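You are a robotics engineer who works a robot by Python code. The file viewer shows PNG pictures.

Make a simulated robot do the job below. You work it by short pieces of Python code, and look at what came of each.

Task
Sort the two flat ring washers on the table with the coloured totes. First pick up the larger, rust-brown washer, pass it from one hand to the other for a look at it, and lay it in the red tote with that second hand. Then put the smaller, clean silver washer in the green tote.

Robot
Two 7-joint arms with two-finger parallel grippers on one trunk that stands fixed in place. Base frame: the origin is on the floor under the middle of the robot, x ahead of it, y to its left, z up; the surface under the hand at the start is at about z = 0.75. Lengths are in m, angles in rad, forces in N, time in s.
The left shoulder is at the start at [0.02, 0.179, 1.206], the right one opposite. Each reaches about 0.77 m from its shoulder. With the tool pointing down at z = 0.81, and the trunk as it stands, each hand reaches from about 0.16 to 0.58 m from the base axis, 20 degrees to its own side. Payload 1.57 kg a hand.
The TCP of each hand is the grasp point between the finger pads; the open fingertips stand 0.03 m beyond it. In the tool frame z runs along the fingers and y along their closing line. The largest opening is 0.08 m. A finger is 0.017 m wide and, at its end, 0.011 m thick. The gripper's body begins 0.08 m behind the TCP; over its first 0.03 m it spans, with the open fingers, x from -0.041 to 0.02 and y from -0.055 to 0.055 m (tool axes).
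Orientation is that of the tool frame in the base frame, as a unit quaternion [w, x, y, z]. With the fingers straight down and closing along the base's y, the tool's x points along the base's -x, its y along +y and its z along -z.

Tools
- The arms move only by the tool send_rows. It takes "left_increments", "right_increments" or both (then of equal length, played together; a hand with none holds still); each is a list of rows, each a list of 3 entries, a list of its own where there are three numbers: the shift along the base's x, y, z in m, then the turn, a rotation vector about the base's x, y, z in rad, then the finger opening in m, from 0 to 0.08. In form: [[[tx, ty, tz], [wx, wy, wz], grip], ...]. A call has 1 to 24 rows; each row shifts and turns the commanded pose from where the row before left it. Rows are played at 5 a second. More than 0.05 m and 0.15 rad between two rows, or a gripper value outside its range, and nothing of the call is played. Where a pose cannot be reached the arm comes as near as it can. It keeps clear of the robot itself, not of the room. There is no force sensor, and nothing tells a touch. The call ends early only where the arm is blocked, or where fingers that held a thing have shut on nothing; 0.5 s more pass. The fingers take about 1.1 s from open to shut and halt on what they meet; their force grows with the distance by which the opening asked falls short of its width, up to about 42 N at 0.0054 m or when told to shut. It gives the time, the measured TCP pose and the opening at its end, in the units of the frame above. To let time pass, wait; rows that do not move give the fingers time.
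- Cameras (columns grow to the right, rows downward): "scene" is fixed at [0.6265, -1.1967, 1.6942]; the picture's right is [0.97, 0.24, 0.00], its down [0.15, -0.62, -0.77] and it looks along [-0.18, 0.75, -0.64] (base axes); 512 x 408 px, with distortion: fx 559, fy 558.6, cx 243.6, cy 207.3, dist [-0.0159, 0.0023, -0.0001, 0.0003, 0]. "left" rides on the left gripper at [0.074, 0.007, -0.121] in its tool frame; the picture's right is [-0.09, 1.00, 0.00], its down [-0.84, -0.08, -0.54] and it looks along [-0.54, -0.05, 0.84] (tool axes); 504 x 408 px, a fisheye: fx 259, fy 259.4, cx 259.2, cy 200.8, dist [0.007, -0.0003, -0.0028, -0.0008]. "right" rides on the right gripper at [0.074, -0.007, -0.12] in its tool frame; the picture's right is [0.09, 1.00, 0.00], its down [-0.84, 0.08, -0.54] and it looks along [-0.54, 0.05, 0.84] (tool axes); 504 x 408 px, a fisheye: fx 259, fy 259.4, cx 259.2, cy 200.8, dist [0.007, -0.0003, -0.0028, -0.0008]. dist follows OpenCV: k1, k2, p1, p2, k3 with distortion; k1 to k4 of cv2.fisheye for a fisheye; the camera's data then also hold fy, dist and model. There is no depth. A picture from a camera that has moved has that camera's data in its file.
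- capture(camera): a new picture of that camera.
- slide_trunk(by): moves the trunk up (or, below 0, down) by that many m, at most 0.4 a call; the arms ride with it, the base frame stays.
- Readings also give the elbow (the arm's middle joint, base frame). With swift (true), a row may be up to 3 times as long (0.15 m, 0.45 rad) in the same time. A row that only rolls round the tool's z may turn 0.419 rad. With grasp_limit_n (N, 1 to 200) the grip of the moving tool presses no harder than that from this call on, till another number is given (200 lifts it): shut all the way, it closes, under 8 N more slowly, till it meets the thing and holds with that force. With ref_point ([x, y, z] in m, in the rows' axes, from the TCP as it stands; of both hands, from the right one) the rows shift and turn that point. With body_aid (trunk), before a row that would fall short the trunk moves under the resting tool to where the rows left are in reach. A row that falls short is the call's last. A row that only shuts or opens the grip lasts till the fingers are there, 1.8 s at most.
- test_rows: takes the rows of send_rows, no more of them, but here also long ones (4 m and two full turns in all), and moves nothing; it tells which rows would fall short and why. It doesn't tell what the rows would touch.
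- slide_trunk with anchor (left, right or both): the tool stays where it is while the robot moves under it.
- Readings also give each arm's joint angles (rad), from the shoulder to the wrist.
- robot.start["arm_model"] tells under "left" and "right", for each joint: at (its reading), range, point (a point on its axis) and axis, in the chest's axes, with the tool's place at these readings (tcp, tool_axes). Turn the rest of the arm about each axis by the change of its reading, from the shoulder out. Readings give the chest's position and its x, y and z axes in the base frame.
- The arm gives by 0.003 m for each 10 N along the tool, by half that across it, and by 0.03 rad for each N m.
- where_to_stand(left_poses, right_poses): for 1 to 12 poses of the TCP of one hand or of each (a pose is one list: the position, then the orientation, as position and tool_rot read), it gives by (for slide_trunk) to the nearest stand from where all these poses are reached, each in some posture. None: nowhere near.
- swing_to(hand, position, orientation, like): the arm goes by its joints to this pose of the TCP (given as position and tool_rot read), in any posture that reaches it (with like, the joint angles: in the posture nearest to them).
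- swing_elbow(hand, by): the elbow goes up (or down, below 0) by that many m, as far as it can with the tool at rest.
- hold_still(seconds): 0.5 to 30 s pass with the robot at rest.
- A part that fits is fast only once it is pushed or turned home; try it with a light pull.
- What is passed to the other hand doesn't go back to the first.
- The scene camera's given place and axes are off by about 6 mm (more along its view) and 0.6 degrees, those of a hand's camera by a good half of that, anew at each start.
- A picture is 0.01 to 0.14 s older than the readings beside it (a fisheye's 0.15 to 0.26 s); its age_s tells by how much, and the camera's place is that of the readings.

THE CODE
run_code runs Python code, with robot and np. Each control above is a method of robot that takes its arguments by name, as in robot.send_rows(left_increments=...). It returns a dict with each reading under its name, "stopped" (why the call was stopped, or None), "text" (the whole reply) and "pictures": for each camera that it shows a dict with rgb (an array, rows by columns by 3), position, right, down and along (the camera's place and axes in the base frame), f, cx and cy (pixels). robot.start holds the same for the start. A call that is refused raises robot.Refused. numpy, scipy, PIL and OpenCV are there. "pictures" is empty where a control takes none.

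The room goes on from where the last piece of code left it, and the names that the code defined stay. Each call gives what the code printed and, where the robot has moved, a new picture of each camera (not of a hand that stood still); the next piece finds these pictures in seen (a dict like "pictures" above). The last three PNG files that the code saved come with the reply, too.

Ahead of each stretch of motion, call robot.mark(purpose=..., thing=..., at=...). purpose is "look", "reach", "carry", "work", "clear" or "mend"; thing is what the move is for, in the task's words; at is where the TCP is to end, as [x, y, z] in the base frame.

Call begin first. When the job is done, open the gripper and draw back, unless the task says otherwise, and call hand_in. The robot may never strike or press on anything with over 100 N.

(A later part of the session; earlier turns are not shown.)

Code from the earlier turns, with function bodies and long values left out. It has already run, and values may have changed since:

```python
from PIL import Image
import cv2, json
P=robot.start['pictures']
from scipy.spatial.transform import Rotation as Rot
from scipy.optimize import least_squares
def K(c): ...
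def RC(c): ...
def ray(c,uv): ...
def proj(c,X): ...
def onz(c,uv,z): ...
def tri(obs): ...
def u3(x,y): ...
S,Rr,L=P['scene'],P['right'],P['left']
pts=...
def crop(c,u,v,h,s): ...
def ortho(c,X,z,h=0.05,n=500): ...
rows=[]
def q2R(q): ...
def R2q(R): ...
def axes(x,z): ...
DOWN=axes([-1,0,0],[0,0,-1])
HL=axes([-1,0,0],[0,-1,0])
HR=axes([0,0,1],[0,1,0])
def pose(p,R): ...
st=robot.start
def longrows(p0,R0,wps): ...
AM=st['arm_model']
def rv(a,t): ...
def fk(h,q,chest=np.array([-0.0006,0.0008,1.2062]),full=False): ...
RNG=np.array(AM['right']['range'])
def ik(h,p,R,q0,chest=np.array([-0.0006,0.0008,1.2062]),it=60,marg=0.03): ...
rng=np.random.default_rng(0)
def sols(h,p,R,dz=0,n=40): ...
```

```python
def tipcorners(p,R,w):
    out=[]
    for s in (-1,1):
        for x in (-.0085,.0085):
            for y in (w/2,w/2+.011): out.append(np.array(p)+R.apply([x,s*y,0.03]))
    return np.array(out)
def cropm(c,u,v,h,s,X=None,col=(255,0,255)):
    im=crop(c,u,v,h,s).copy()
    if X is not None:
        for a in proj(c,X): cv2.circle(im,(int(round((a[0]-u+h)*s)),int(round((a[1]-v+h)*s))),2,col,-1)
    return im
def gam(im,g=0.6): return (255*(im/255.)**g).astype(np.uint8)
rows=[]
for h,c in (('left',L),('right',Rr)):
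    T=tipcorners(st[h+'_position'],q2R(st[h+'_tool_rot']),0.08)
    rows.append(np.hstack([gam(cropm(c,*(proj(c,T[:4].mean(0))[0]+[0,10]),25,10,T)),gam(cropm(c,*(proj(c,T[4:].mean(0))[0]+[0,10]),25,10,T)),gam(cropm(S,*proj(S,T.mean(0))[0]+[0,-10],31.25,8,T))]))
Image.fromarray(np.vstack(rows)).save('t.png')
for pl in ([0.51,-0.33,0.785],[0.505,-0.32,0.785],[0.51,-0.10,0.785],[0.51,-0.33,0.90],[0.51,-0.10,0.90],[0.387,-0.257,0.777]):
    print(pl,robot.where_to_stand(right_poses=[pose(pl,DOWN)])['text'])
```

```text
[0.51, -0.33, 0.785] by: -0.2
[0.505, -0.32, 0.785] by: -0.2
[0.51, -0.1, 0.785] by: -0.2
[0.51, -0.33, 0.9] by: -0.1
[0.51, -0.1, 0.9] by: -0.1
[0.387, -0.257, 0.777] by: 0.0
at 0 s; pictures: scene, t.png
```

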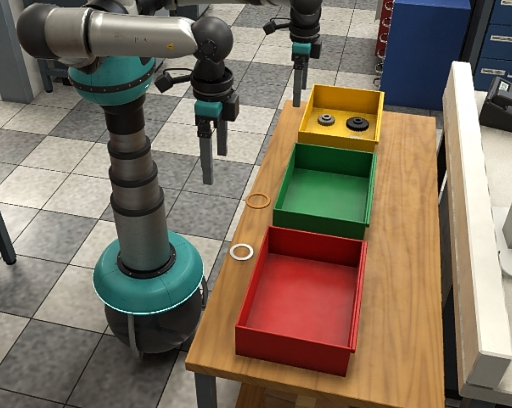

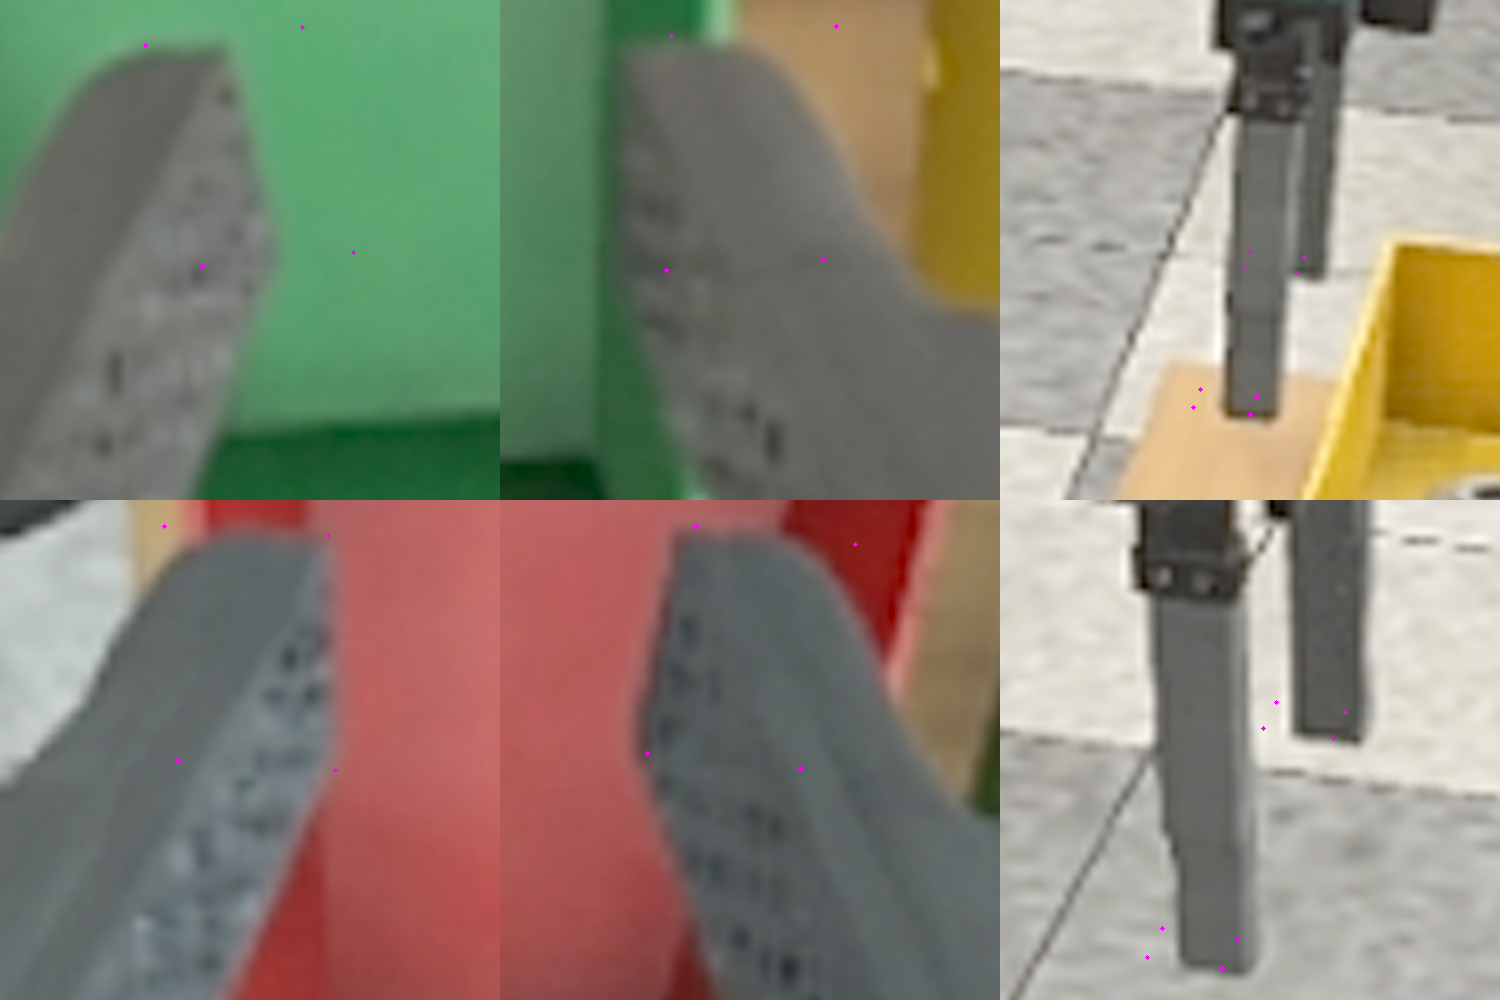

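```python
d=np.array([0,0,0.15])
r=robot.test_rows(left_increments=longrows(st['left_position'],q2R(st['left_tool_rot']),[(d+[0.381,-0.054,0.84],DOWN,.08),(d+[0.381,-0.054,0.777],DOWN,.08),(d+[0.381,-0.054,0.87],DOWN,.08),(d+[0.38,-0.07,1.0],HL,.08),(d+[0.38,0.1,1.0],HL,.08)]))
print(r['text'])
if 'every row' in r['text']:
    robot.mark(purpose='reach',thing='larger, rust-brown washer',at=[0.381,-0.054,0.778])
    r=robot.slide_trunk(by=-0.15); print(r['text']); cur=r
```

```text
every row is in reach
clock: 2.4
left_position: [0.4619, 0.0224, 0.9136]
left_tool_rot: [0.0, 0.0, 1.0, -0.001]
left_grip_width: 0.0801
left_joint angles: [1.59, 0.295, -1.358, 1.347, -1.602, 1.787, -2.091]
left_elbow: [0.3047, 0.2354, 1.0658]
right_position: [0.3764, -0.4061, 0.986]
right_tool_rot: [0.001, 0.0, 1.0, 0.0]
right_grip_width: 0.0802
right_joint angles: [-0.41, 2.107, 0.408, 1.513, 2.061, -1.545, 0.154]
right_elbow: [0.1096, -0.4224, 1.1908]
trunk travel left (down, up): [-0.109, 0.461]
chest position: [-0.0, 0.001, 1.0547]
chest axes: [[1.0, 0.0, 0.0], [0.0, 1.0, 0.0], [0.0, 0.0, 1.0]]
at 2 s; pictures: scene, right, left
```

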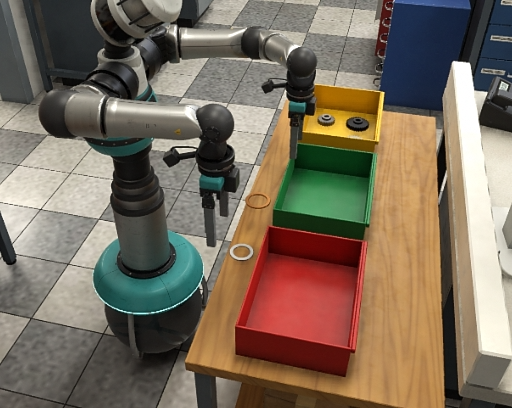

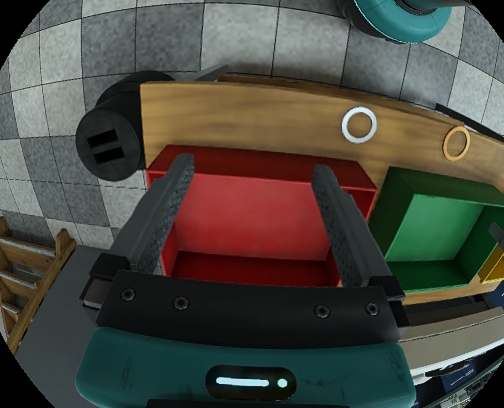

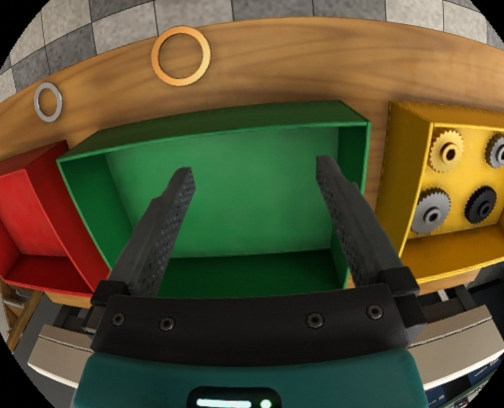

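```python
P1=dict(seen); st1=cur
from scipy.interpolate import CubicSpline, PchipInterpolator
def ease(t): return 0.5*(3*t*t-2*t**3)+0.5*t
def torows(ps,Rs,gs):
    rows=[]
    for i in range(1,len(ps)):
        rows.append([list(map(float,ps[i]-ps[i-1])),list(map(float,(Rs[i]*Rs[i-1].inv()).as_rotvec())),float(gs[i])])
    return rows
def line(p0,R0,p1,R1,g,n):
    p0=np.array(p0);p1=np.array(p1);w=(R1*R0.inv()).as_rotvec()
    ts=ease(np.linspace(0,1,n+1))
    return torows([p0+t*(p1-p0) for t in ts],[Rot.from_rotvec(t*w)*R0 for t in ts],[g]*(n+1))
def now(h): return np.array(cur[h+'_position']),q2R(cur[h+'_tool_rot'])
def show(r):
    print('stopped:',r['stopped']);print(r['text'])
p,R=now('left')
cur=robot.send_rows(left_increments=line(p,R,[0.380,-0.052,0.825],DOWN,0.08,7));show(cur)
```

```text
stopped: None
clock: 4.3
left_position: [0.38, -0.0501, 0.8227]
left_tool_rot: [0.0, 0.0, 1.0, 0.0]
left_grip_width: 0.0801
left_joint angles: [1.422, 0.201, -1.463, 1.621, -1.714, 1.655, -1.735]
left_elbow: [0.3078, 0.2099, 1.0144]
right_position: [0.3771, -0.4077, 0.9859]
right_tool_rot: [0.0, 0.0, 1.0, 0.0]
right_grip_width: 0.0802
right_joint angles: [-0.41, 2.105, 0.408, 1.515, 2.059, -1.545, 0.155]
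right_elbow: [0.1085, -0.4228, 1.1878]
left joints allow a turn about the tool's z of: [1.222, -4.712]
trunk travel left (down, up): [-0.109, 0.461]
chest position: [-0.0, 0.001, 1.0546]
chest axes: [[1.0, 0.0, 0.0], [0.0, 1.0, 0.0], [0.0, 0.0, 1.0]]
at 5 s; pictures: scene, left
```

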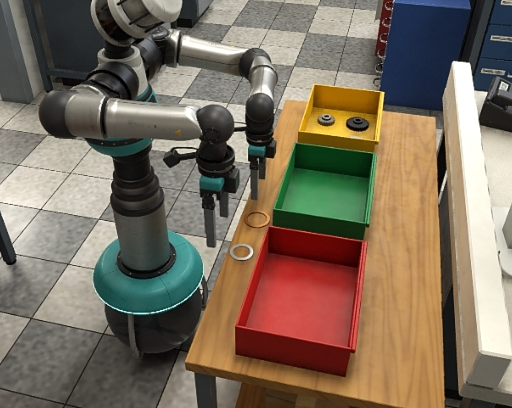

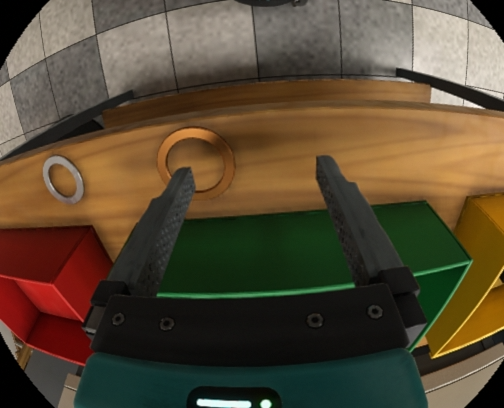

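```python
P2=dict(seen); st2=cur
c1=robot.capture(camera='left'); c2=robot.capture(camera='right'); c3=robot.capture(camera='scene')
print(c1['text'])
P3={'left':c1['pictures']['left'],'right':c2['pictures']['right'],'scene':c3['pictures']['scene']}
print(P2['left']['position'],P3['left']['position'])
Image.fromarray(np.vstack([np.hstack([crop(c,255,220,50,5) for c in (P1['scene'],P2['scene'],P3['scene'])]),np.hstack([crop(P2['left'],197,163,50,5),crop(P3['left'],197,163,50,5),crop(P3['right'],420,143,50,5)])])).save('a.png')
print(tri([(P3['scene'],np.array([258,219.5])),(P3['left'],np.array([196,163]))]))
```

```text
taken
[ 0.3049 -0.044   0.9458] [ 0.3049 -0.044   0.9458]
(array([ 0.3996, -0.1104,  0.7296]), [array([-1. ,  0.3]), array([1.6, 2.7])])
at 5 s; pictures: a.png
```

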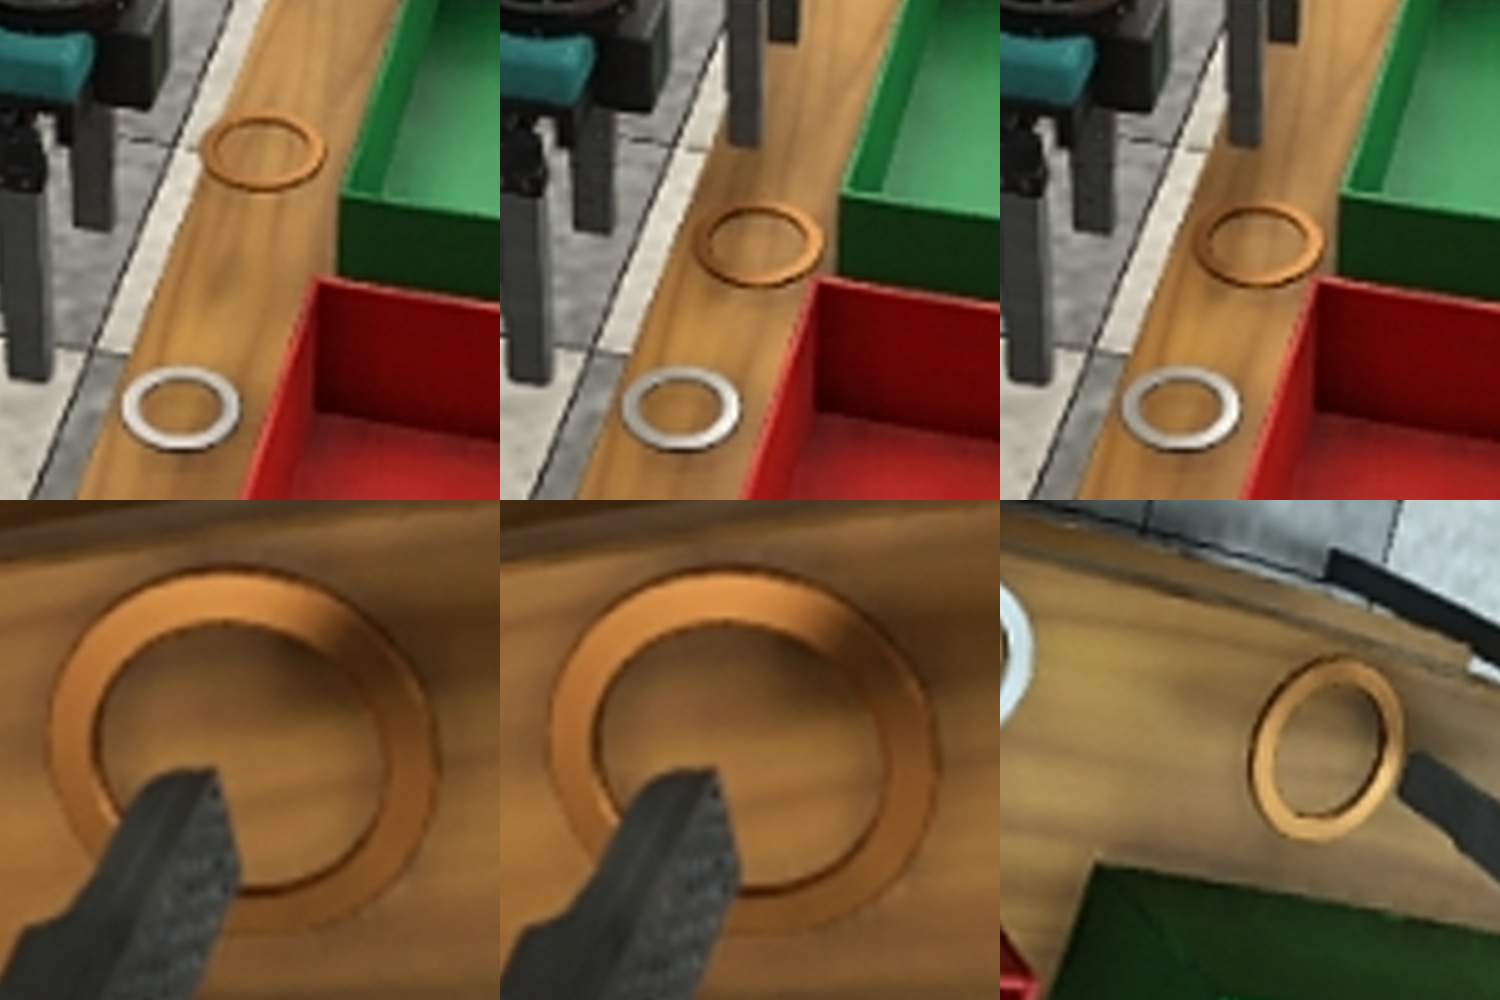

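```python
views={'S0':(S,None,None),'L0':(L,'left',st),'R0':(Rr,'right',st),'L1':(P1['left'],'left',st1),'R1':(P1['right'],'right',st1),'S1':(P1['scene'],None,None),
 'L2':(P3['left'],'left',st2),'R2':(P3['right'],'right',st2),'S2':(P3['scene'],None,None)}
init={('rustA','S0'):(257.7,200),('rustA','L0'):(206.3,53.3),('rustA','R0'):(416,118.3),('rustA','L1'):(180.5,55.5),('rustA','R1'):(456,143),
('rustB','S2'):(256.7,218.5),('rustB','L2'):(196,163),('rustB','R2'):(435.8,142.7),
('silver','S0'):(241,251.7),('silver','L0'):(101.3,82),('silver','R0'):(333,103.7),('silver','L1'):(47.5,102),('silver','R1'):(359,124.5),('silver','L2'):(63,179),('silver','R2'):(359,124.5)}
ims=[]
for (n,v),uv in init.items():
    c=views[v][0];X=onz(c,uv,0.745)[0];print(n,v,X)
    im=cv2.resize(ortho(c,X,0.745,0.05,500),(375,375));cv2.putText(im,n+v,(5,20),0,0.7,(255,255,255),2);ims.append(im)
ims.append(np.zeros_like(ims[0]))
Image.fromarray(np.vstack([np.hstack(ims[i:i+4]) for i in range(0,16,4)])).save('a.png')
```

```text
rustA S0 [ 0.3874 -0.0476  0.745 ]
rustA L0 [ 0.3796 -0.0558  0.745 ]
rustA R0 [ 0.3797 -0.0522  0.745 ]
rustA L1 [ 0.3788 -0.0559  0.745 ]
rustA R1 [ 0.3806 -0.0525  0.745 ]
rustB S2 [ 0.4014 -0.1227  0.745 ]
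rustB L2 [ 0.3902 -0.1066  0.745 ]
rustB R2 [ 0.39   -0.1014  0.745 ]
silver S0 [ 0.3912 -0.2519  0.745 ]
silver L0 [ 0.3852 -0.2616  0.745 ]
silver R0 [ 0.3862 -0.2554  0.745 ]
silver L1 [ 0.3847 -0.2646  0.745 ]
silver R1 [ 0.3864 -0.255   0.745 ]
silver L2 [ 0.3868 -0.2635  0.745 ]
silver R2 [ 0.3869 -0.2551  0.745 ]
at 5 s; pictures: a.png
```

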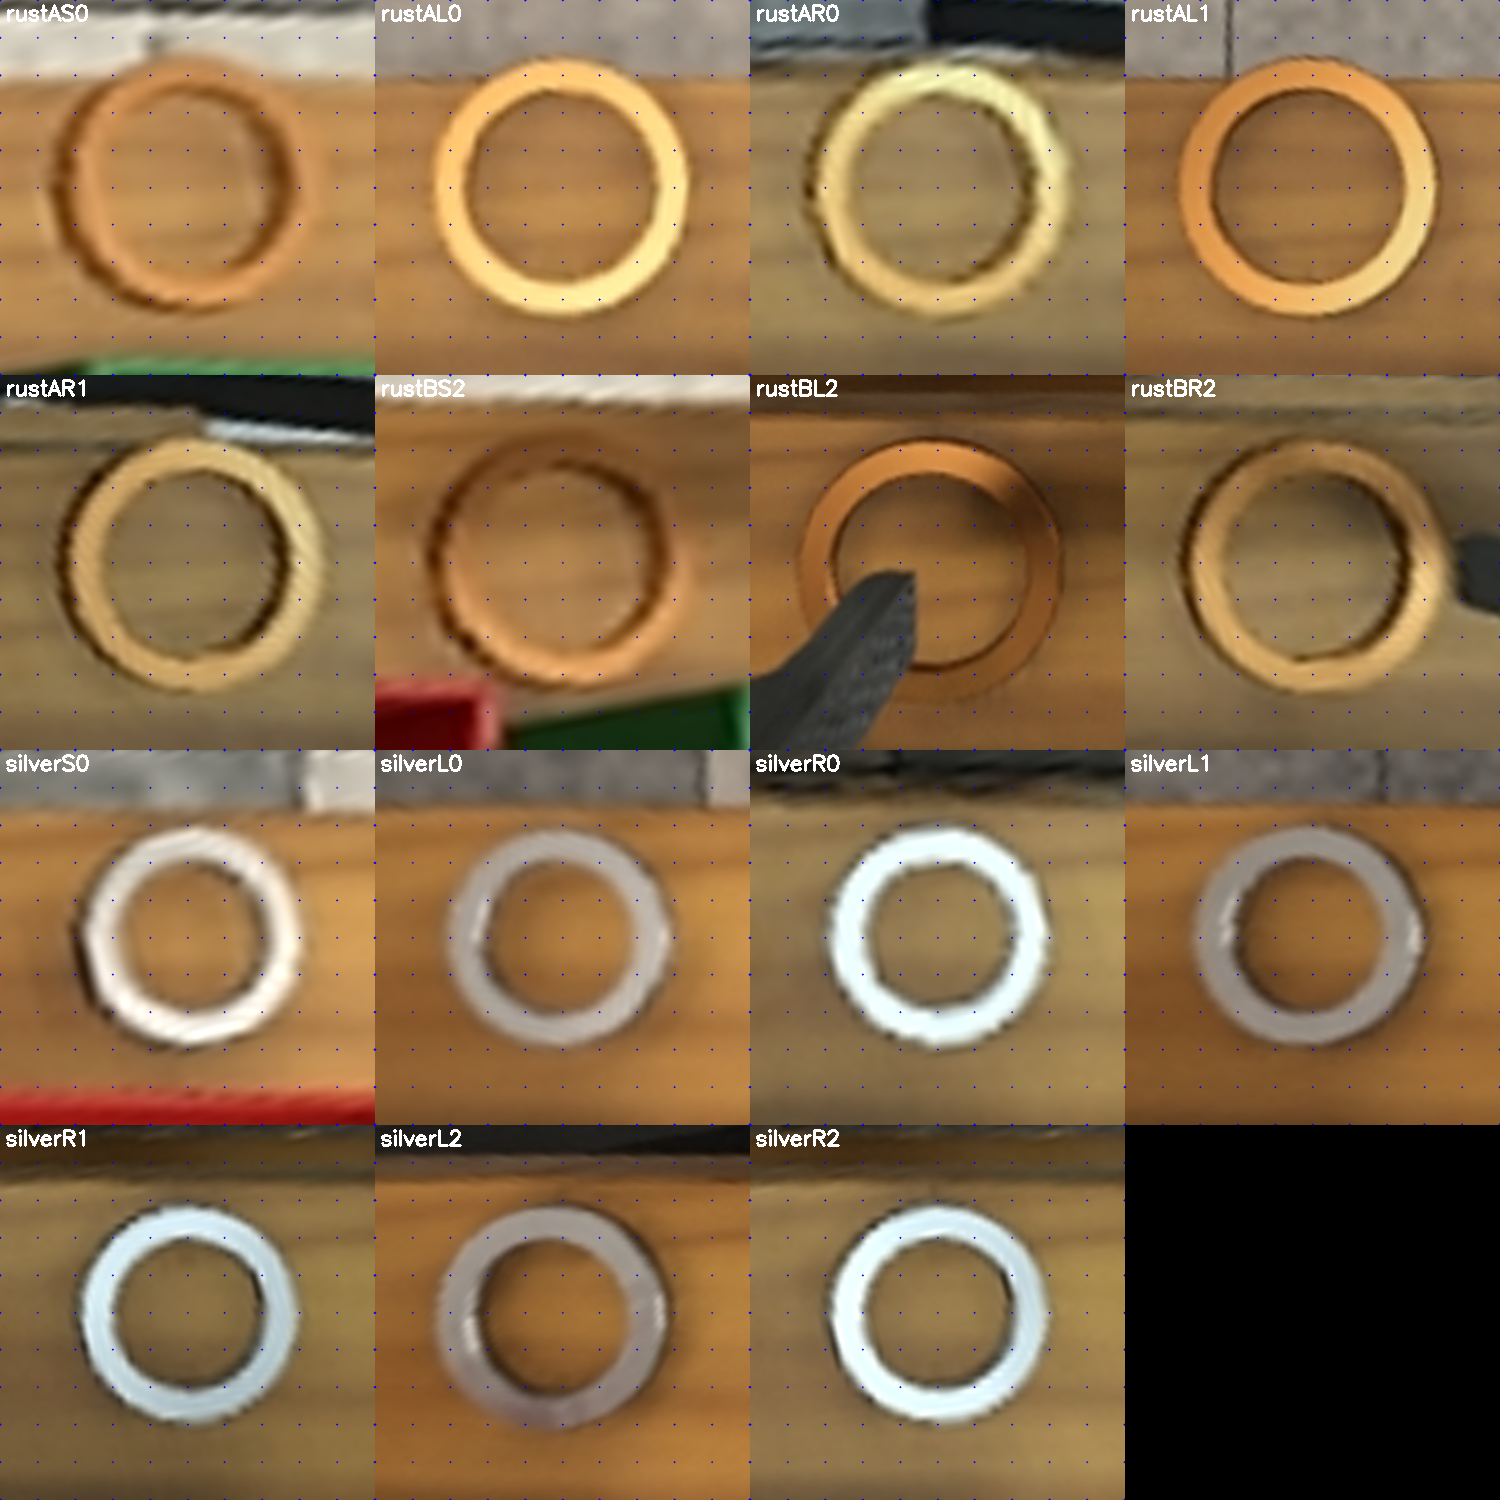

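```python
cur=robot.hold_still(seconds=0.8);show(cur);st4=cur
def caps(): return {k:robot.capture(camera=k)['pictures'][k] for k in ('left','right','scene')}
P4=caps()
print({k:v['age_s'] for k,v in P4.items()},{k:v['age_s'] for k,v in P3.items()})
Image.fromarray(np.hstack([crop(P4['scene'],255,220,50,5),crop(P4['left'],177,163,62.5,4),crop(P4['right'],420,143,50,5)])).save('a.png')
```

```text
stopped: None
clock: 5.5
left_position: [0.3802, -0.0499, 0.8227]
left_tool_rot: [0.0, 0.0, 1.0, -0.001]
left_grip_width: 0.0801
left_joint angles: [1.422, 0.201, -1.463, 1.621, -1.714, 1.655, -1.735]
left_elbow: [0.3084, 0.2083, 1.0134]
right_position: [0.377, -0.4077, 0.9858]
right_tool_rot: [0.0, 0.0, 1.0, 0.0]
right_grip_width: 0.0802
right_joint angles: [-0.41, 2.105, 0.408, 1.515, 2.059, -1.543, 0.155]
right_elbow: [0.1085, -0.4228, 1.1878]
trunk travel left (down, up): [-0.109, 0.461]
chest position: [-0.0, 0.001, 1.0546]
chest axes: [[1.0, 0.0, 0.0], [0.0, 1.0, 0.0], [0.0, 0.0, 1.0]]
{'left': 0.186, 'right': 0.228, 'scene': 0.113} {'left': 0.188, 'right': 0.23, 'scene': 0.048}
at 5 s; pictures: scene, a.png
```

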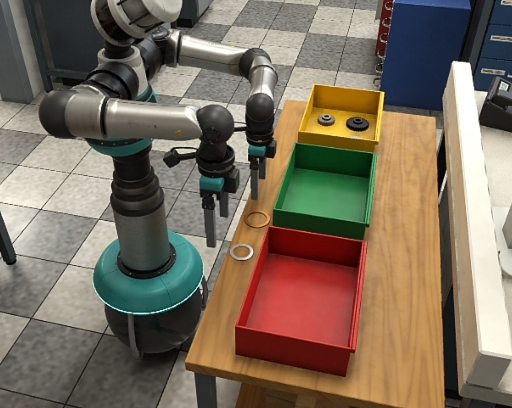

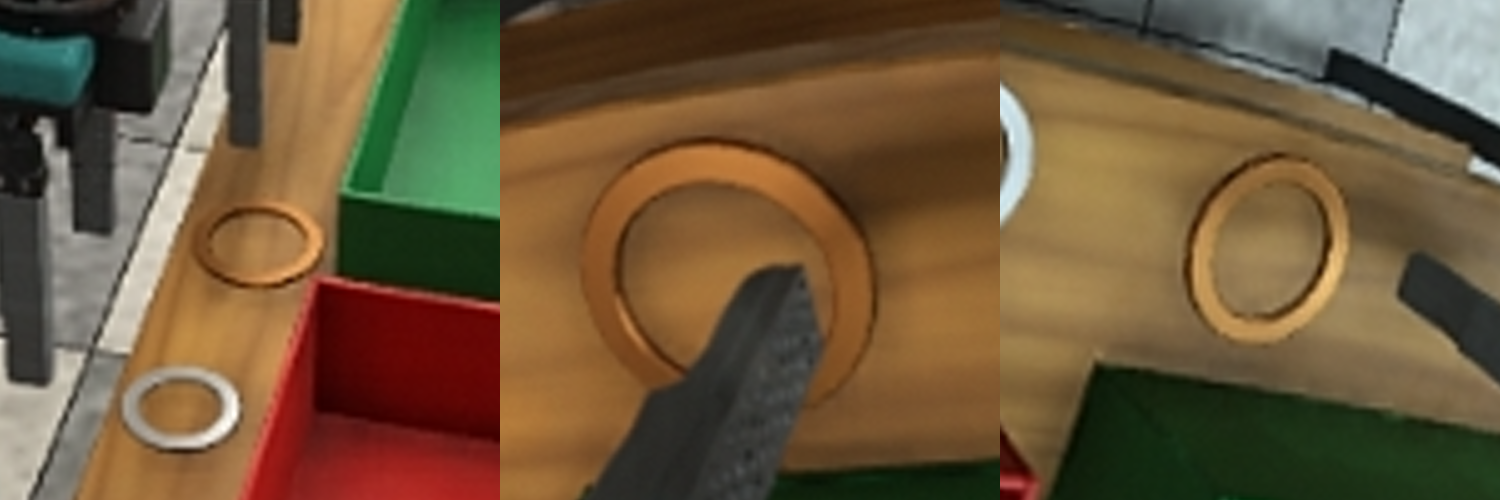

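```python
from scipy.ndimage import map_coordinates, gaussian_filter1d
def ringfit(c,uv,kind,z=0.747,occl=None):
    X=onz(c,uv,z)[0]; ro,ri=(0.0335,0.0255) if kind!='silver' else (0.029,0.0205)
    im=c['rgb'].astype(float); ch=im[...,0] if kind!='silver' else im[...,2]
    for it in range(3):
        E=[]
        for a in np.linspace(0,2*np.pi,72,endpoint=False):
            e=np.array([np.cos(a),np.sin(a),0])
            for k,(r0,sg) in enumerate(((ro,-1),(ri,1))):
                rs=np.linspace(r0-0.003,r0+0.003,61);W=X+rs[:,None]*e;u=proj(c,W)
                v=map_coordinates(ch,[u[:,1],u[:,0]],order=3)
                if kind!='silver':
                    b=map_coordinates(im[...,2],[u[:,1],u[:,0]],order=1)
                    if ((v-b<15)&(v<100)).any(): continue
                g=sg*np.gradient(gaussian_filter1d(v,2));i=g.argmax()
                if 2<i<58 and g[i]>0.5: E.append([*W[i,:2],k])
        E=np.array(E)
        f=lambda x:np.hypot(E[:,0]-x[0],E[:,1]-x[1])-np.where(E[:,2]==0,x[2],x[3])
        s=least_squares(f,[X[0],X[1],ro,ri],loss='soft_l1',f_scale=0.0002,x_scale=0.001)
        X=np.array([s.x[0],s.x[1],z]);ro,ri=s.x[2:]
    return X,ro,ri,len(E),np.std(s.fun)
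views.update({'L2':(P4['left'],'left',st4),'R2':(P4['right'],'right',st4),'S2':(P4['scene'],None,None)})
init[('rustB','L2')]=(172,167);init[('rustB','R2')]=(424,142.5)
RF={}
for (n,v),uv in init.items():
    RF[n,v]=ringfit(views[v][0],uv,n);print(n,v,RF[n,v][0],np.array(RF[n,v][1:]))
```

```text
rustA S0 [ 0.3867 -0.048   0.747 ] [  0.0325   0.0265 121.       0.0007]
rustA L0 [ 0.3794 -0.0558  0.747 ] [  0.0337   0.0259 144.       0.0002]
rustA R0 [ 0.3797 -0.0523  0.747 ] [  0.033    0.0256 144.       0.0004]
rustA L1 [ 0.3787 -0.0567  0.747 ] [  0.0338   0.0261 144.       0.0002]
rustA R1 [ 0.3808 -0.0523  0.747 ] [  0.0332   0.0255 143.       0.0004]
rustB S2 [ 0.401  -0.1235  0.747 ] [  0.0328   0.0268 106.       0.0006]
rustB L2 [ 0.396  -0.1315  0.747 ] [  0.034    0.0263 103.       0.0004]
rustB R2 [ 0.3955 -0.1274  0.747 ] [  0.0329   0.0258 144.       0.0004]
silver S0 [ 0.3915 -0.2521  0.747 ] [  0.0284   0.0207 144.       0.0003]
silver L0 [ 0.3853 -0.2616  0.747 ] [  0.0286   0.0206 144.       0.0004]
silver R0 [ 0.3854 -0.2555  0.747 ] [  0.0285   0.0203 144.       0.0004]
silver L1 [ 0.3842 -0.264   0.747 ] [  0.0292   0.0205 144.       0.0005]
silver R1 [ 0.3865 -0.2554  0.747 ] [  0.0283   0.0205 144.       0.0003]
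silver L2 [ 0.3871 -0.2644  0.747 ] [  0.0296   0.0207 144.       0.0005]
silver R2 [ 0.3868 -0.2554  0.747 ] [  0.0283   0.0205 144.       0.0002]
at 5 s; pictures: none, as the robot has not moved
```

```python
FT={}
meas={'left':[[(229,46),(280,255)],[(122,45),(120,268)]],'right':[[(330,40),(338,262)],[(175,32),(135,250)]]}
for h,c in (('left',L),('right',Rr)):
    T=tipcorners(st[h+'_position'],q2R(st[h+'_tool_rot']),0.08);FT[h]=[]
    for i,s in enumerate((-1,1)):
        o=proj(c,T[4*i:4*i+4].mean(0))[0]+[0,10]-25
        for j,x in enumerate((1,-1)): FT[h].append((np.array([x*0.008,s*0.04005,0.03]),o+np.array(meas[h][i][j])/10))
# mounts as given
for v,(c,h,s) in views.items():
    if h:
        R=q2R(s[h+'_tool_rot']);print(v,R.inv().apply(c['position']-s[h+'_position']),R.inv().apply(c['along']))
MNT={}
for h in ('left','right'):
    vs=[(c,s) for c,hh,s in views.values() if hh==h]
    MNT[h]=(np.mean([q2R(s[h+'_tool_rot']).inv().apply(c['position']-s[h+'_position']) for c,s in vs],0),Rot.concatenate([q2R(s[h+'_tool_rot']).inv()*Rot.from_matrix(RC(c)) for c,s in vs]).mean())
def adj(c,d):
    R=RC(c);c2=dict(c);c2['position']=c['position']+R@d[:3];R2=R@Rot.from_rotvec(d[3:]).as_matrix()
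    c2['right'],c2['down'],c2['along']=R2.T;return c2
def toolcam(h):
    c=dict(P[h]);c['position']=MNT[h][0];c['right'],c['down'],c['along']=MNT[h][1].as_matrix().T;return c
vn={id(S):'S0',id(L):'L0',id(Rr):'R0'}
cp=[(k,[(vn[id(c)],u3(*p)) for c,p in o]) for k,o in pts.items() if 'far' not in k or 'table' in k]
X0=[tri([(views[v][0],uv) for v,uv in o])[0] for k,o in cp]
def solve():
    hv=[v for v in views if views[v][1]]; names=sorted({n for n,v in RF})
    def unpack(x):
        D={'left':x[0:6],'right':x[6:12],None:x[12:18]};zt,rr,rs=x[18:21];i=21
        W={n:x[i+2*k:i+2*k+2] for k,n in enumerate(names)};i+=2*len(names)
        N={v:x[i+6*k:i+6*k+6] for k,v in enumerate(hv)};i+=6*len(hv)
        return D,zt,rr,rs,W,N,x[i:].reshape(-1,3)
    def res(x):
        D,zt,rr,rs,W,N,XP=unpack(x);r=[]
        for h in D: r+=list(D[h]/(np.r_[[.0025]*3,[.004]*3]*(2 if h is None else 1)))
        for v in N: r+=list(N[v]/np.r_[[.0006]*3,[.001]*3])
        C={v:adj(c,D[h]+N.get(v,0)) for v,(c,h,s) in views.items()}
        for h in FT:
            c=adj(toolcam(h),D[h])
            for X,uv in FT[h]: r+=list((proj(c,X)[0]-uv)/[.4,.8])
        for (n,v),(X,ro,ri,_,_) in RF.items():
            rm=(ro+ri)/2;rt=rs if n=='silver' else rr
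            e=np.array([[1,0,0],[0,1,0],[-1,0,0],[0,-1,0]])
            d=proj(C[v],np.r_[W[n],zt]+rt*e)-proj(views[v][0],X+rm*e)
            r+=list(d.mean(0)/0.3)+list(((d-d.mean(0))/0.15).ravel())
        for (k,o),X in zip(cp,XP):
            for v,uv in o: r+=list((proj(C[v],X)[0]-uv)/0.7)
            if 'table' in k or 'bot' in k: r.append((X[2]-zt+0.004)/0.001)
        return np.array(r)
    x0=np.r_[np.zeros(18),0.75,.0295,.0245,np.concatenate([[v[0][:2] for (m,_),v in RF.items() if m==n][0] for n in names]),np.zeros(6*len(hv)),np.ravel(X0)]
    s=least_squares(res,x0,x_scale=0.001,loss='soft_l1',f_scale=2)
    sd=np.sqrt(np.diag(np.linalg.inv(s.jac.T@s.jac)))
    out=unpack(s.x);print(out[:5],'sd zt',sd[18],'rms',np.sqrt(np.mean(s.fun**2)));print(out[5]);print([(k,X) for (k,o),X in zip(cp,out[6])])
    return out
SOL=solve()
```

```text
L0 [ 0.074   0.0062 -0.1211] [-0.5397 -0.0488  0.8405]
R0 [ 0.0729 -0.0035 -0.1205] [-0.5387  0.0497  0.8411]
L1 [ 0.0747  0.007  -0.1207] [-0.5404 -0.0507  0.8399]
R1 [ 0.0733 -0.0061 -0.1201] [-0.5378  0.0495  0.8416]
L2 [ 0.0752  0.0058 -0.1231] [-0.5397 -0.0472  0.8405]
R2 [ 0.0739 -0.0041 -0.1196] [-0.5407  0.0492  0.8398]
({'left': array([ 0.0041, -0.0006,  0.004 ,  0.0005, -0.0006,  0.0004]), 'right': array([ 0.0018,  0.0005, -0.0027, -0.0026, -0.0015, -0.0002]), None: array([-0.0008,  0.001 ,  0.0055,  0.0011, -0.0036,  0.    ])}, np.float64(0.748843881233848), np.float64(0.029365876718388504), np.float64(0.024401309539041457), {'rustA': array([ 0.3809, -0.0509]), 'rustB': array([ 0.3953, -0.1255]), 'silver': array([ 0.3865, -0.2542])}) sd zt 0.000924937656756493 rms 0.3440036636074169
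{'L0': array([ 0.0001, -0.0002, -0.0002,  0.0002, -0.0005,  0.0001]), 'R0': array([ 0.    ,  0.0004,  0.0002, -0.0005, -0.    ,  0.0001]), 'L1': array([ 0.0002,  0.0001,  0.0001, -0.0001,  0.0003, -0.0002]), 'R1': array([-0.0002, -0.0001,  0.0001,  0.0001, -0.0002, -0.    ]), 'L2': array([-0.0001, -0.0001, -0.0001,  0.    ,  0.0001,  0.    ]), 'R2': array([-0.0001, -0.0002, -0.0001,  0.0002, -0.    , -0.0001])}
[('rust', array([ 0.3811, -0.0509,  0.7471])), ('silver', array([ 0.3865, -0.2541,  0.7474])), ('red near-left top', array([ 0.4475, -0.2426,  0.8325])), ('red near-right top', array([ 0.4472, -0.5383,  0.8315])), ('green near-right top', array([ 0.4471, -0.179 ,  0.8331])), ('green near-left top', array([0.4482, 0.119 , 0.8315])), ('table near-right', array([ 0.3521, -0.5798,  0.7438])), ('table near-left', array([0.3545, 0.5179, 0.7448])), ('table far-left', array([0.8515, 0.5166, 0.7448])), ('red near-left bot', array([ 0.4471, -0.2418,  0.745 ])), ('red near-right bot', array([ 0.4462, -0.5399,  0.7449]))]
at 5 s; pictures: none, as the robot has not moved
```

```python
MNT['left']=(np.array([0.074,0.007,-0.121]),MNT['left'][1]);MNT['right']=(np.array([0.074,-0.007,-0.120]),MNT['right'][1])
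SOL=solve()
def camtcp(h,c):
    R=Rot.from_matrix(RC(c))*MNT[h][1].inv();return c['position']-R.apply(MNT[h][0]),R
p,R=camtcp('left',P4['left']);print(p,R2q(R))
W=SOL[4]['rustB'];zt=SOL[1]
robot.mark(purpose='reach',thing='larger, rust-brown washer',at=[float(W[0]),float(W[1]),float(zt+0.0265)])
cur=robot.send_rows(left_increments=line(p,DOWN,[W[0],W[1],zt+0.03+0.012],DOWN,0.08,6));show(cur)
```

```text
({'left': array([ 0.0033, -0.0007,  0.0032,  0.0002, -0.0001,  0.0004]), 'right': array([ 0.0043,  0.0015, -0.0023, -0.001 , -0.0021, -0.0011]), None: array([-0.0006, -0.0006,  0.0106,  0.0013, -0.004 , -0.    ])}, np.float64(0.7510238253584968), np.float64(0.029188153608219), np.float64(0.024249828005476037), {'rustA': array([ 0.3804, -0.0511]), 'rustB': array([ 0.3947, -0.1254]), 'silver': array([ 0.386 , -0.2532])}) sd zt 0.0009403645505117758 rms 0.3737715895233327
{'L0': array([ 0.0001, -0.0003, -0.0001,  0.0003, -0.0003,  0.0002]), 'R0': array([-0.0001,  0.0003,  0.0002, -0.0004, -0.0002,  0.0001]), 'L1': array([ 0.0002,  0.0001,  0.0001, -0.0001,  0.0002, -0.0001]), 'R1': array([-0.0002, -0.0001, -0.    ,  0.0001, -0.0002, -0.    ]), 'L2': array([ 0.0001,  0.0004, -0.0002, -0.0003,  0.0002, -0.0001]), 'R2': array([-0.0002, -0.0003, -0.0001,  0.0003, -0.    , -0.0001])}
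[('rust', array([ 0.3806, -0.051 ,  0.7494])), ('silver', array([ 0.386 , -0.2532,  0.7496])), ('red near-left top', array([ 0.4467, -0.2417,  0.8345])), ('red near-right top', array([ 0.4466, -0.536 ,  0.8332])), ('green near-right top', array([ 0.4463, -0.1784,  0.8351])), ('green near-left top', array([0.4473, 0.1182, 0.8331])), ('table near-right', array([ 0.3518, -0.5775,  0.746 ])), ('table near-left', array([0.3539, 0.5157, 0.7469])), ('table far-left', array([0.8489, 0.5144, 0.747 ])), ('red near-left bot', array([ 0.4463, -0.2409,  0.7473])), ('red near-right bot', array([ 0.4455, -0.5377,  0.7471]))]
[ 0.379  -0.0509  0.8248] [0.00018653873643859067, 0.0007643924943726567, -0.999999569704361, 0.0004914249761288765]
stopped: None
clock: 7.1
left_position: [0.3949, -0.1247, 0.7929]
left_tool_rot: [0.0, 0.0, 1.0, 0.0]
left_grip_width: 0.0801
left_joint angles: [1.391, -0.075, -1.513, 1.258, -1.763, 1.583, -1.815]
left_elbow: [0.3051, 0.1295, 1.0042]
right_position: [0.377, -0.4077, 0.9859]
right_tool_rot: [0.0, 0.0, 1.0, 0.0]
right_grip_width: 0.0802
right_joint angles: [-0.41, 2.105, 0.408, 1.515, 2.059, -1.543, 0.155]
right_elbow: [0.1085, -0.4228, 1.1878]
left joints allow a turn about the tool's z of: [1.047, -5.061]
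trunk travel left (down, up): [-0.109, 0.461]
chest position: [-0.0, 0.001, 1.0546]
chest axes: [[1.0, 0.0, 0.0], [0.0, 1.0, 0.0], [0.0, 0.0, 1.0]]
at 7 s; pictures: scene, left
```

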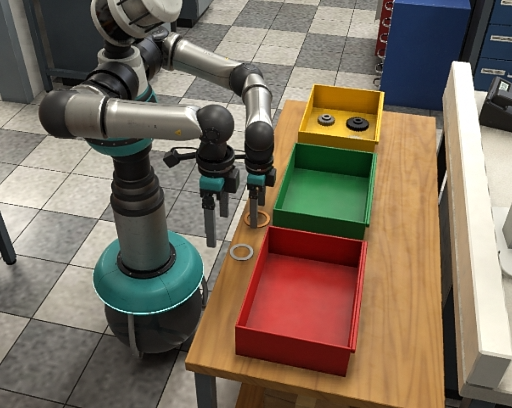

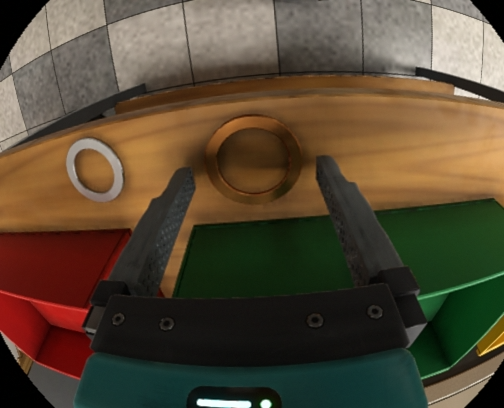

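```python
P5=dict(seen);st5=cur
views['L3']=(P5['left'],'left',st5)
RF['silver','L3']=ringfit(P5['left'],(95,169),'silver');print(RF['silver','L3'])
SOL=solve()
p,R=camtcp('left',P5['left']);print(p,R2q(R))
c=adj(P5['left'],SOL[0]['left']);zt=SOL[1];W=SOL[4]['rustB']
a=np.linspace(0,2*np.pi,36,endpoint=False);E=np.c_[np.cos(a),np.sin(a),0*a]
X=np.vstack([np.r_[W,zt]+r*E for r in (SOL[2]+.004,SOL[2]-.004)])
Image.fromarray(np.hstack([gam(cropm(c,254,160,62.5,6,X),.7),gam(crop(c,254,160,62.5,6),.7)])).save('a.png')
Image.fromarray(np.hstack([gam(ortho(c,W,zt,0.04,800),.7),ortho(c,SOL[4]['silver'],zt,0.04,800)])).save('b.png')
```

```text
(array([ 0.3874, -0.2648,  0.747 ]), np.float64(0.029654494458362244), np.float64(0.02100134746757828), 144, np.float64(0.0004005919313062981))
({'left': array([ 0.0034, -0.0007,  0.0032,  0.0001, -0.0009, -0.0001]), 'right': array([ 0.0043,  0.0015, -0.0024, -0.0011, -0.0023, -0.0012]), None: array([-0.0006, -0.0007,  0.0111,  0.0012, -0.0041,  0.0001])}, np.float64(0.7513586546262754), np.float64(0.029168786812409538), np.float64(0.024217363001503844), {'rustA': array([ 0.3804, -0.0514]), 'rustB': array([ 0.3946, -0.1257]), 'silver': array([ 0.3859, -0.2536])}) sd zt 0.0008570608050269063 rms 0.39518315351558586
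{'L0': array([ 0.    , -0.0003, -0.0001,  0.0003, -0.0004,  0.0002]), 'R0': array([-0.0002,  0.0003,  0.0002, -0.0004, -0.0003,  0.0001]), 'L1': array([-0.0001,  0.0001,  0.0001, -0.0001,  0.0001, -0.0002]), 'R1': array([-0.0003, -0.0001, -0.    ,  0.0001, -0.0002, -0.    ]), 'L2': array([-0.0002,  0.0005, -0.0002, -0.0003,  0.    , -0.0001]), 'R2': array([-0.0003, -0.0003, -0.0001,  0.0003, -0.0001, -0.0001]), 'L3': array([ 0.0013, -0.0001,  0.0001,  0.    ,  0.0004,  0.0001])}
[('rust', array([ 0.3806, -0.0513,  0.7496])), ('silver', array([ 0.386 , -0.2535,  0.75  ])), ('red near-left top', array([ 0.4467, -0.242 ,  0.8347])), ('red near-right top', array([ 0.4466, -0.5361,  0.8336])), ('green near-right top', array([ 0.4462, -0.1787,  0.8353])), ('green near-left top', array([0.4473, 0.1178, 0.8332])), ('table near-right', array([ 0.3518, -0.5776,  0.7464])), ('table near-left', array([0.3539, 0.5144, 0.7473])), ('table far-left', array([0.8484, 0.5133, 0.7473])), ('red near-left bot', array([ 0.4462, -0.2412,  0.7476])), ('red near-right bot', array([ 0.4455, -0.5378,  0.7474]))]
[ 0.3953 -0.1272  0.7937] [0.00048310708279017406, -0.0002932798896906342, -0.9999997439838895, 0.00043889247938888604]
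at 7 s; pictures: a.png, b.png
```

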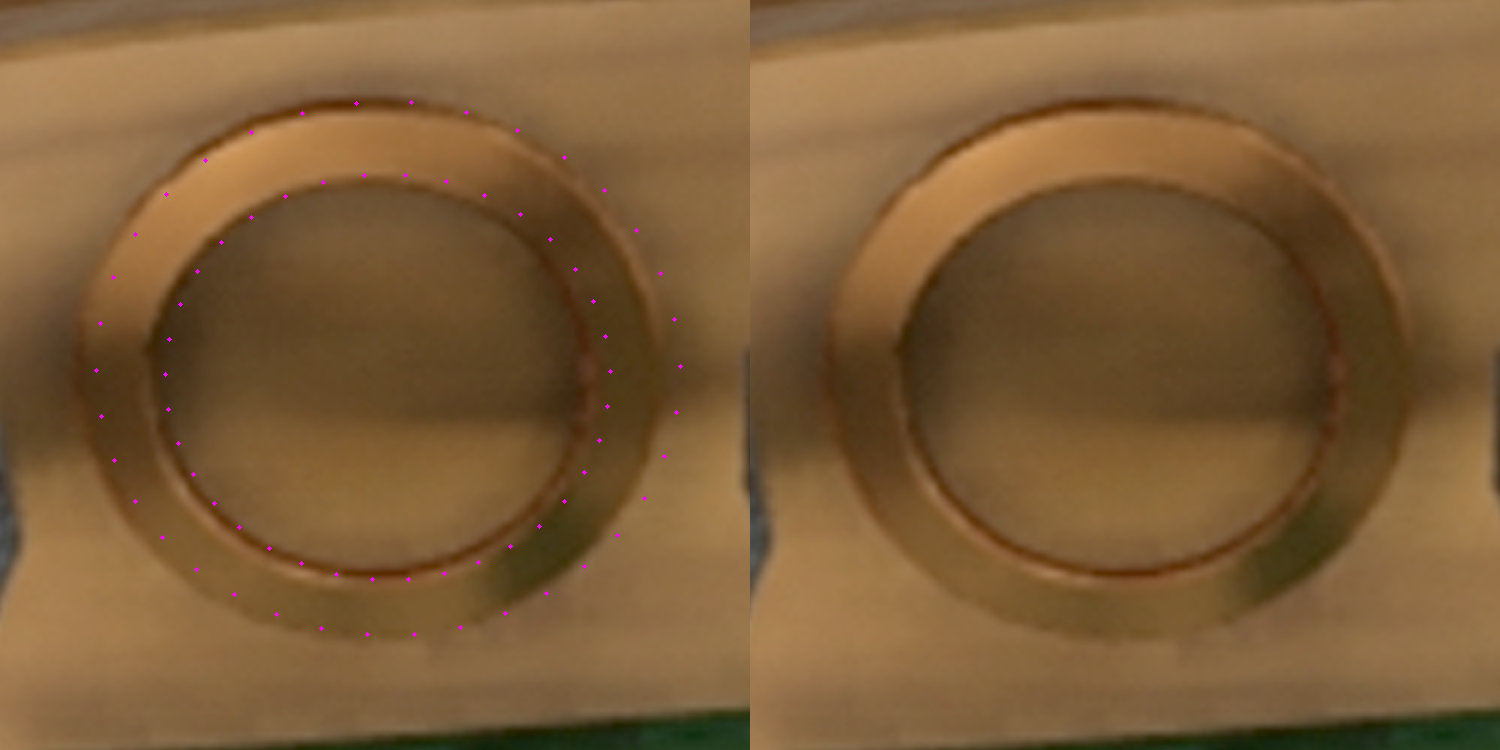

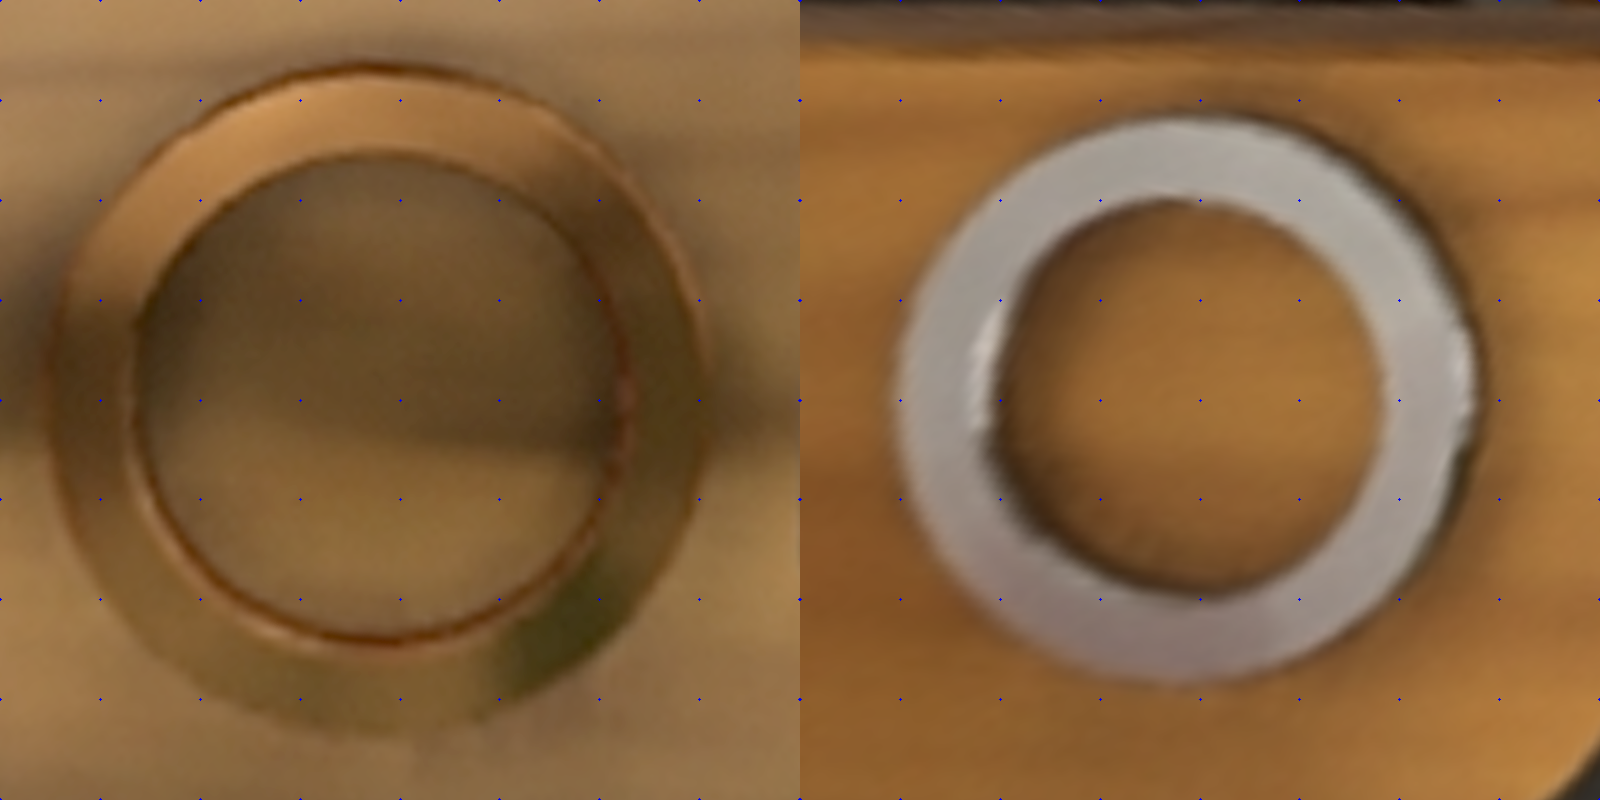

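```python
Z=[0,0,0]
rows=[[[0,-0.0003,-0.008],Z,0.08],[[0,0,-0.005],Z,0.08],[[0,0,-0.0028],Z,0.08],[Z,Z,0.0]]
cur=robot.send_rows(left_increments=rows,grasp_limit_n=20);show(cur)
```

```text
stopped: None
clock: 9.3
left_position: [0.3965, -0.1254, 0.7803]
left_tool_rot: [0.0, 0.001, 1.0, 0.0]
left_grip_width: 0.0665
left_joint angles: [1.372, -0.084, -1.531, 1.234, -1.777, 1.559, -1.827]
left_elbow: [0.3032, 0.1264, 0.999]
right_position: [0.3767, -0.4075, 0.986]
right_tool_rot: [0.0, 0.0, 1.0, 0.0]
right_grip_width: 0.0802
right_joint angles: [-0.41, 2.105, 0.408, 1.515, 2.059, -1.543, 0.155]
right_elbow: [0.1085, -0.4228, 1.1878]
left joints allow a turn about the tool's z of: [1.047, -5.061]
trunk travel left (down, up): [-0.109, 0.461]
chest position: [-0.0004, 0.0012, 1.0546]
chest axes: [[1.0, 0.0, 0.0004], [0.0, 1.0, -0.0002], [-0.0004, 0.0002, 1.0]]
at 9 s; pictures: scene, left
```

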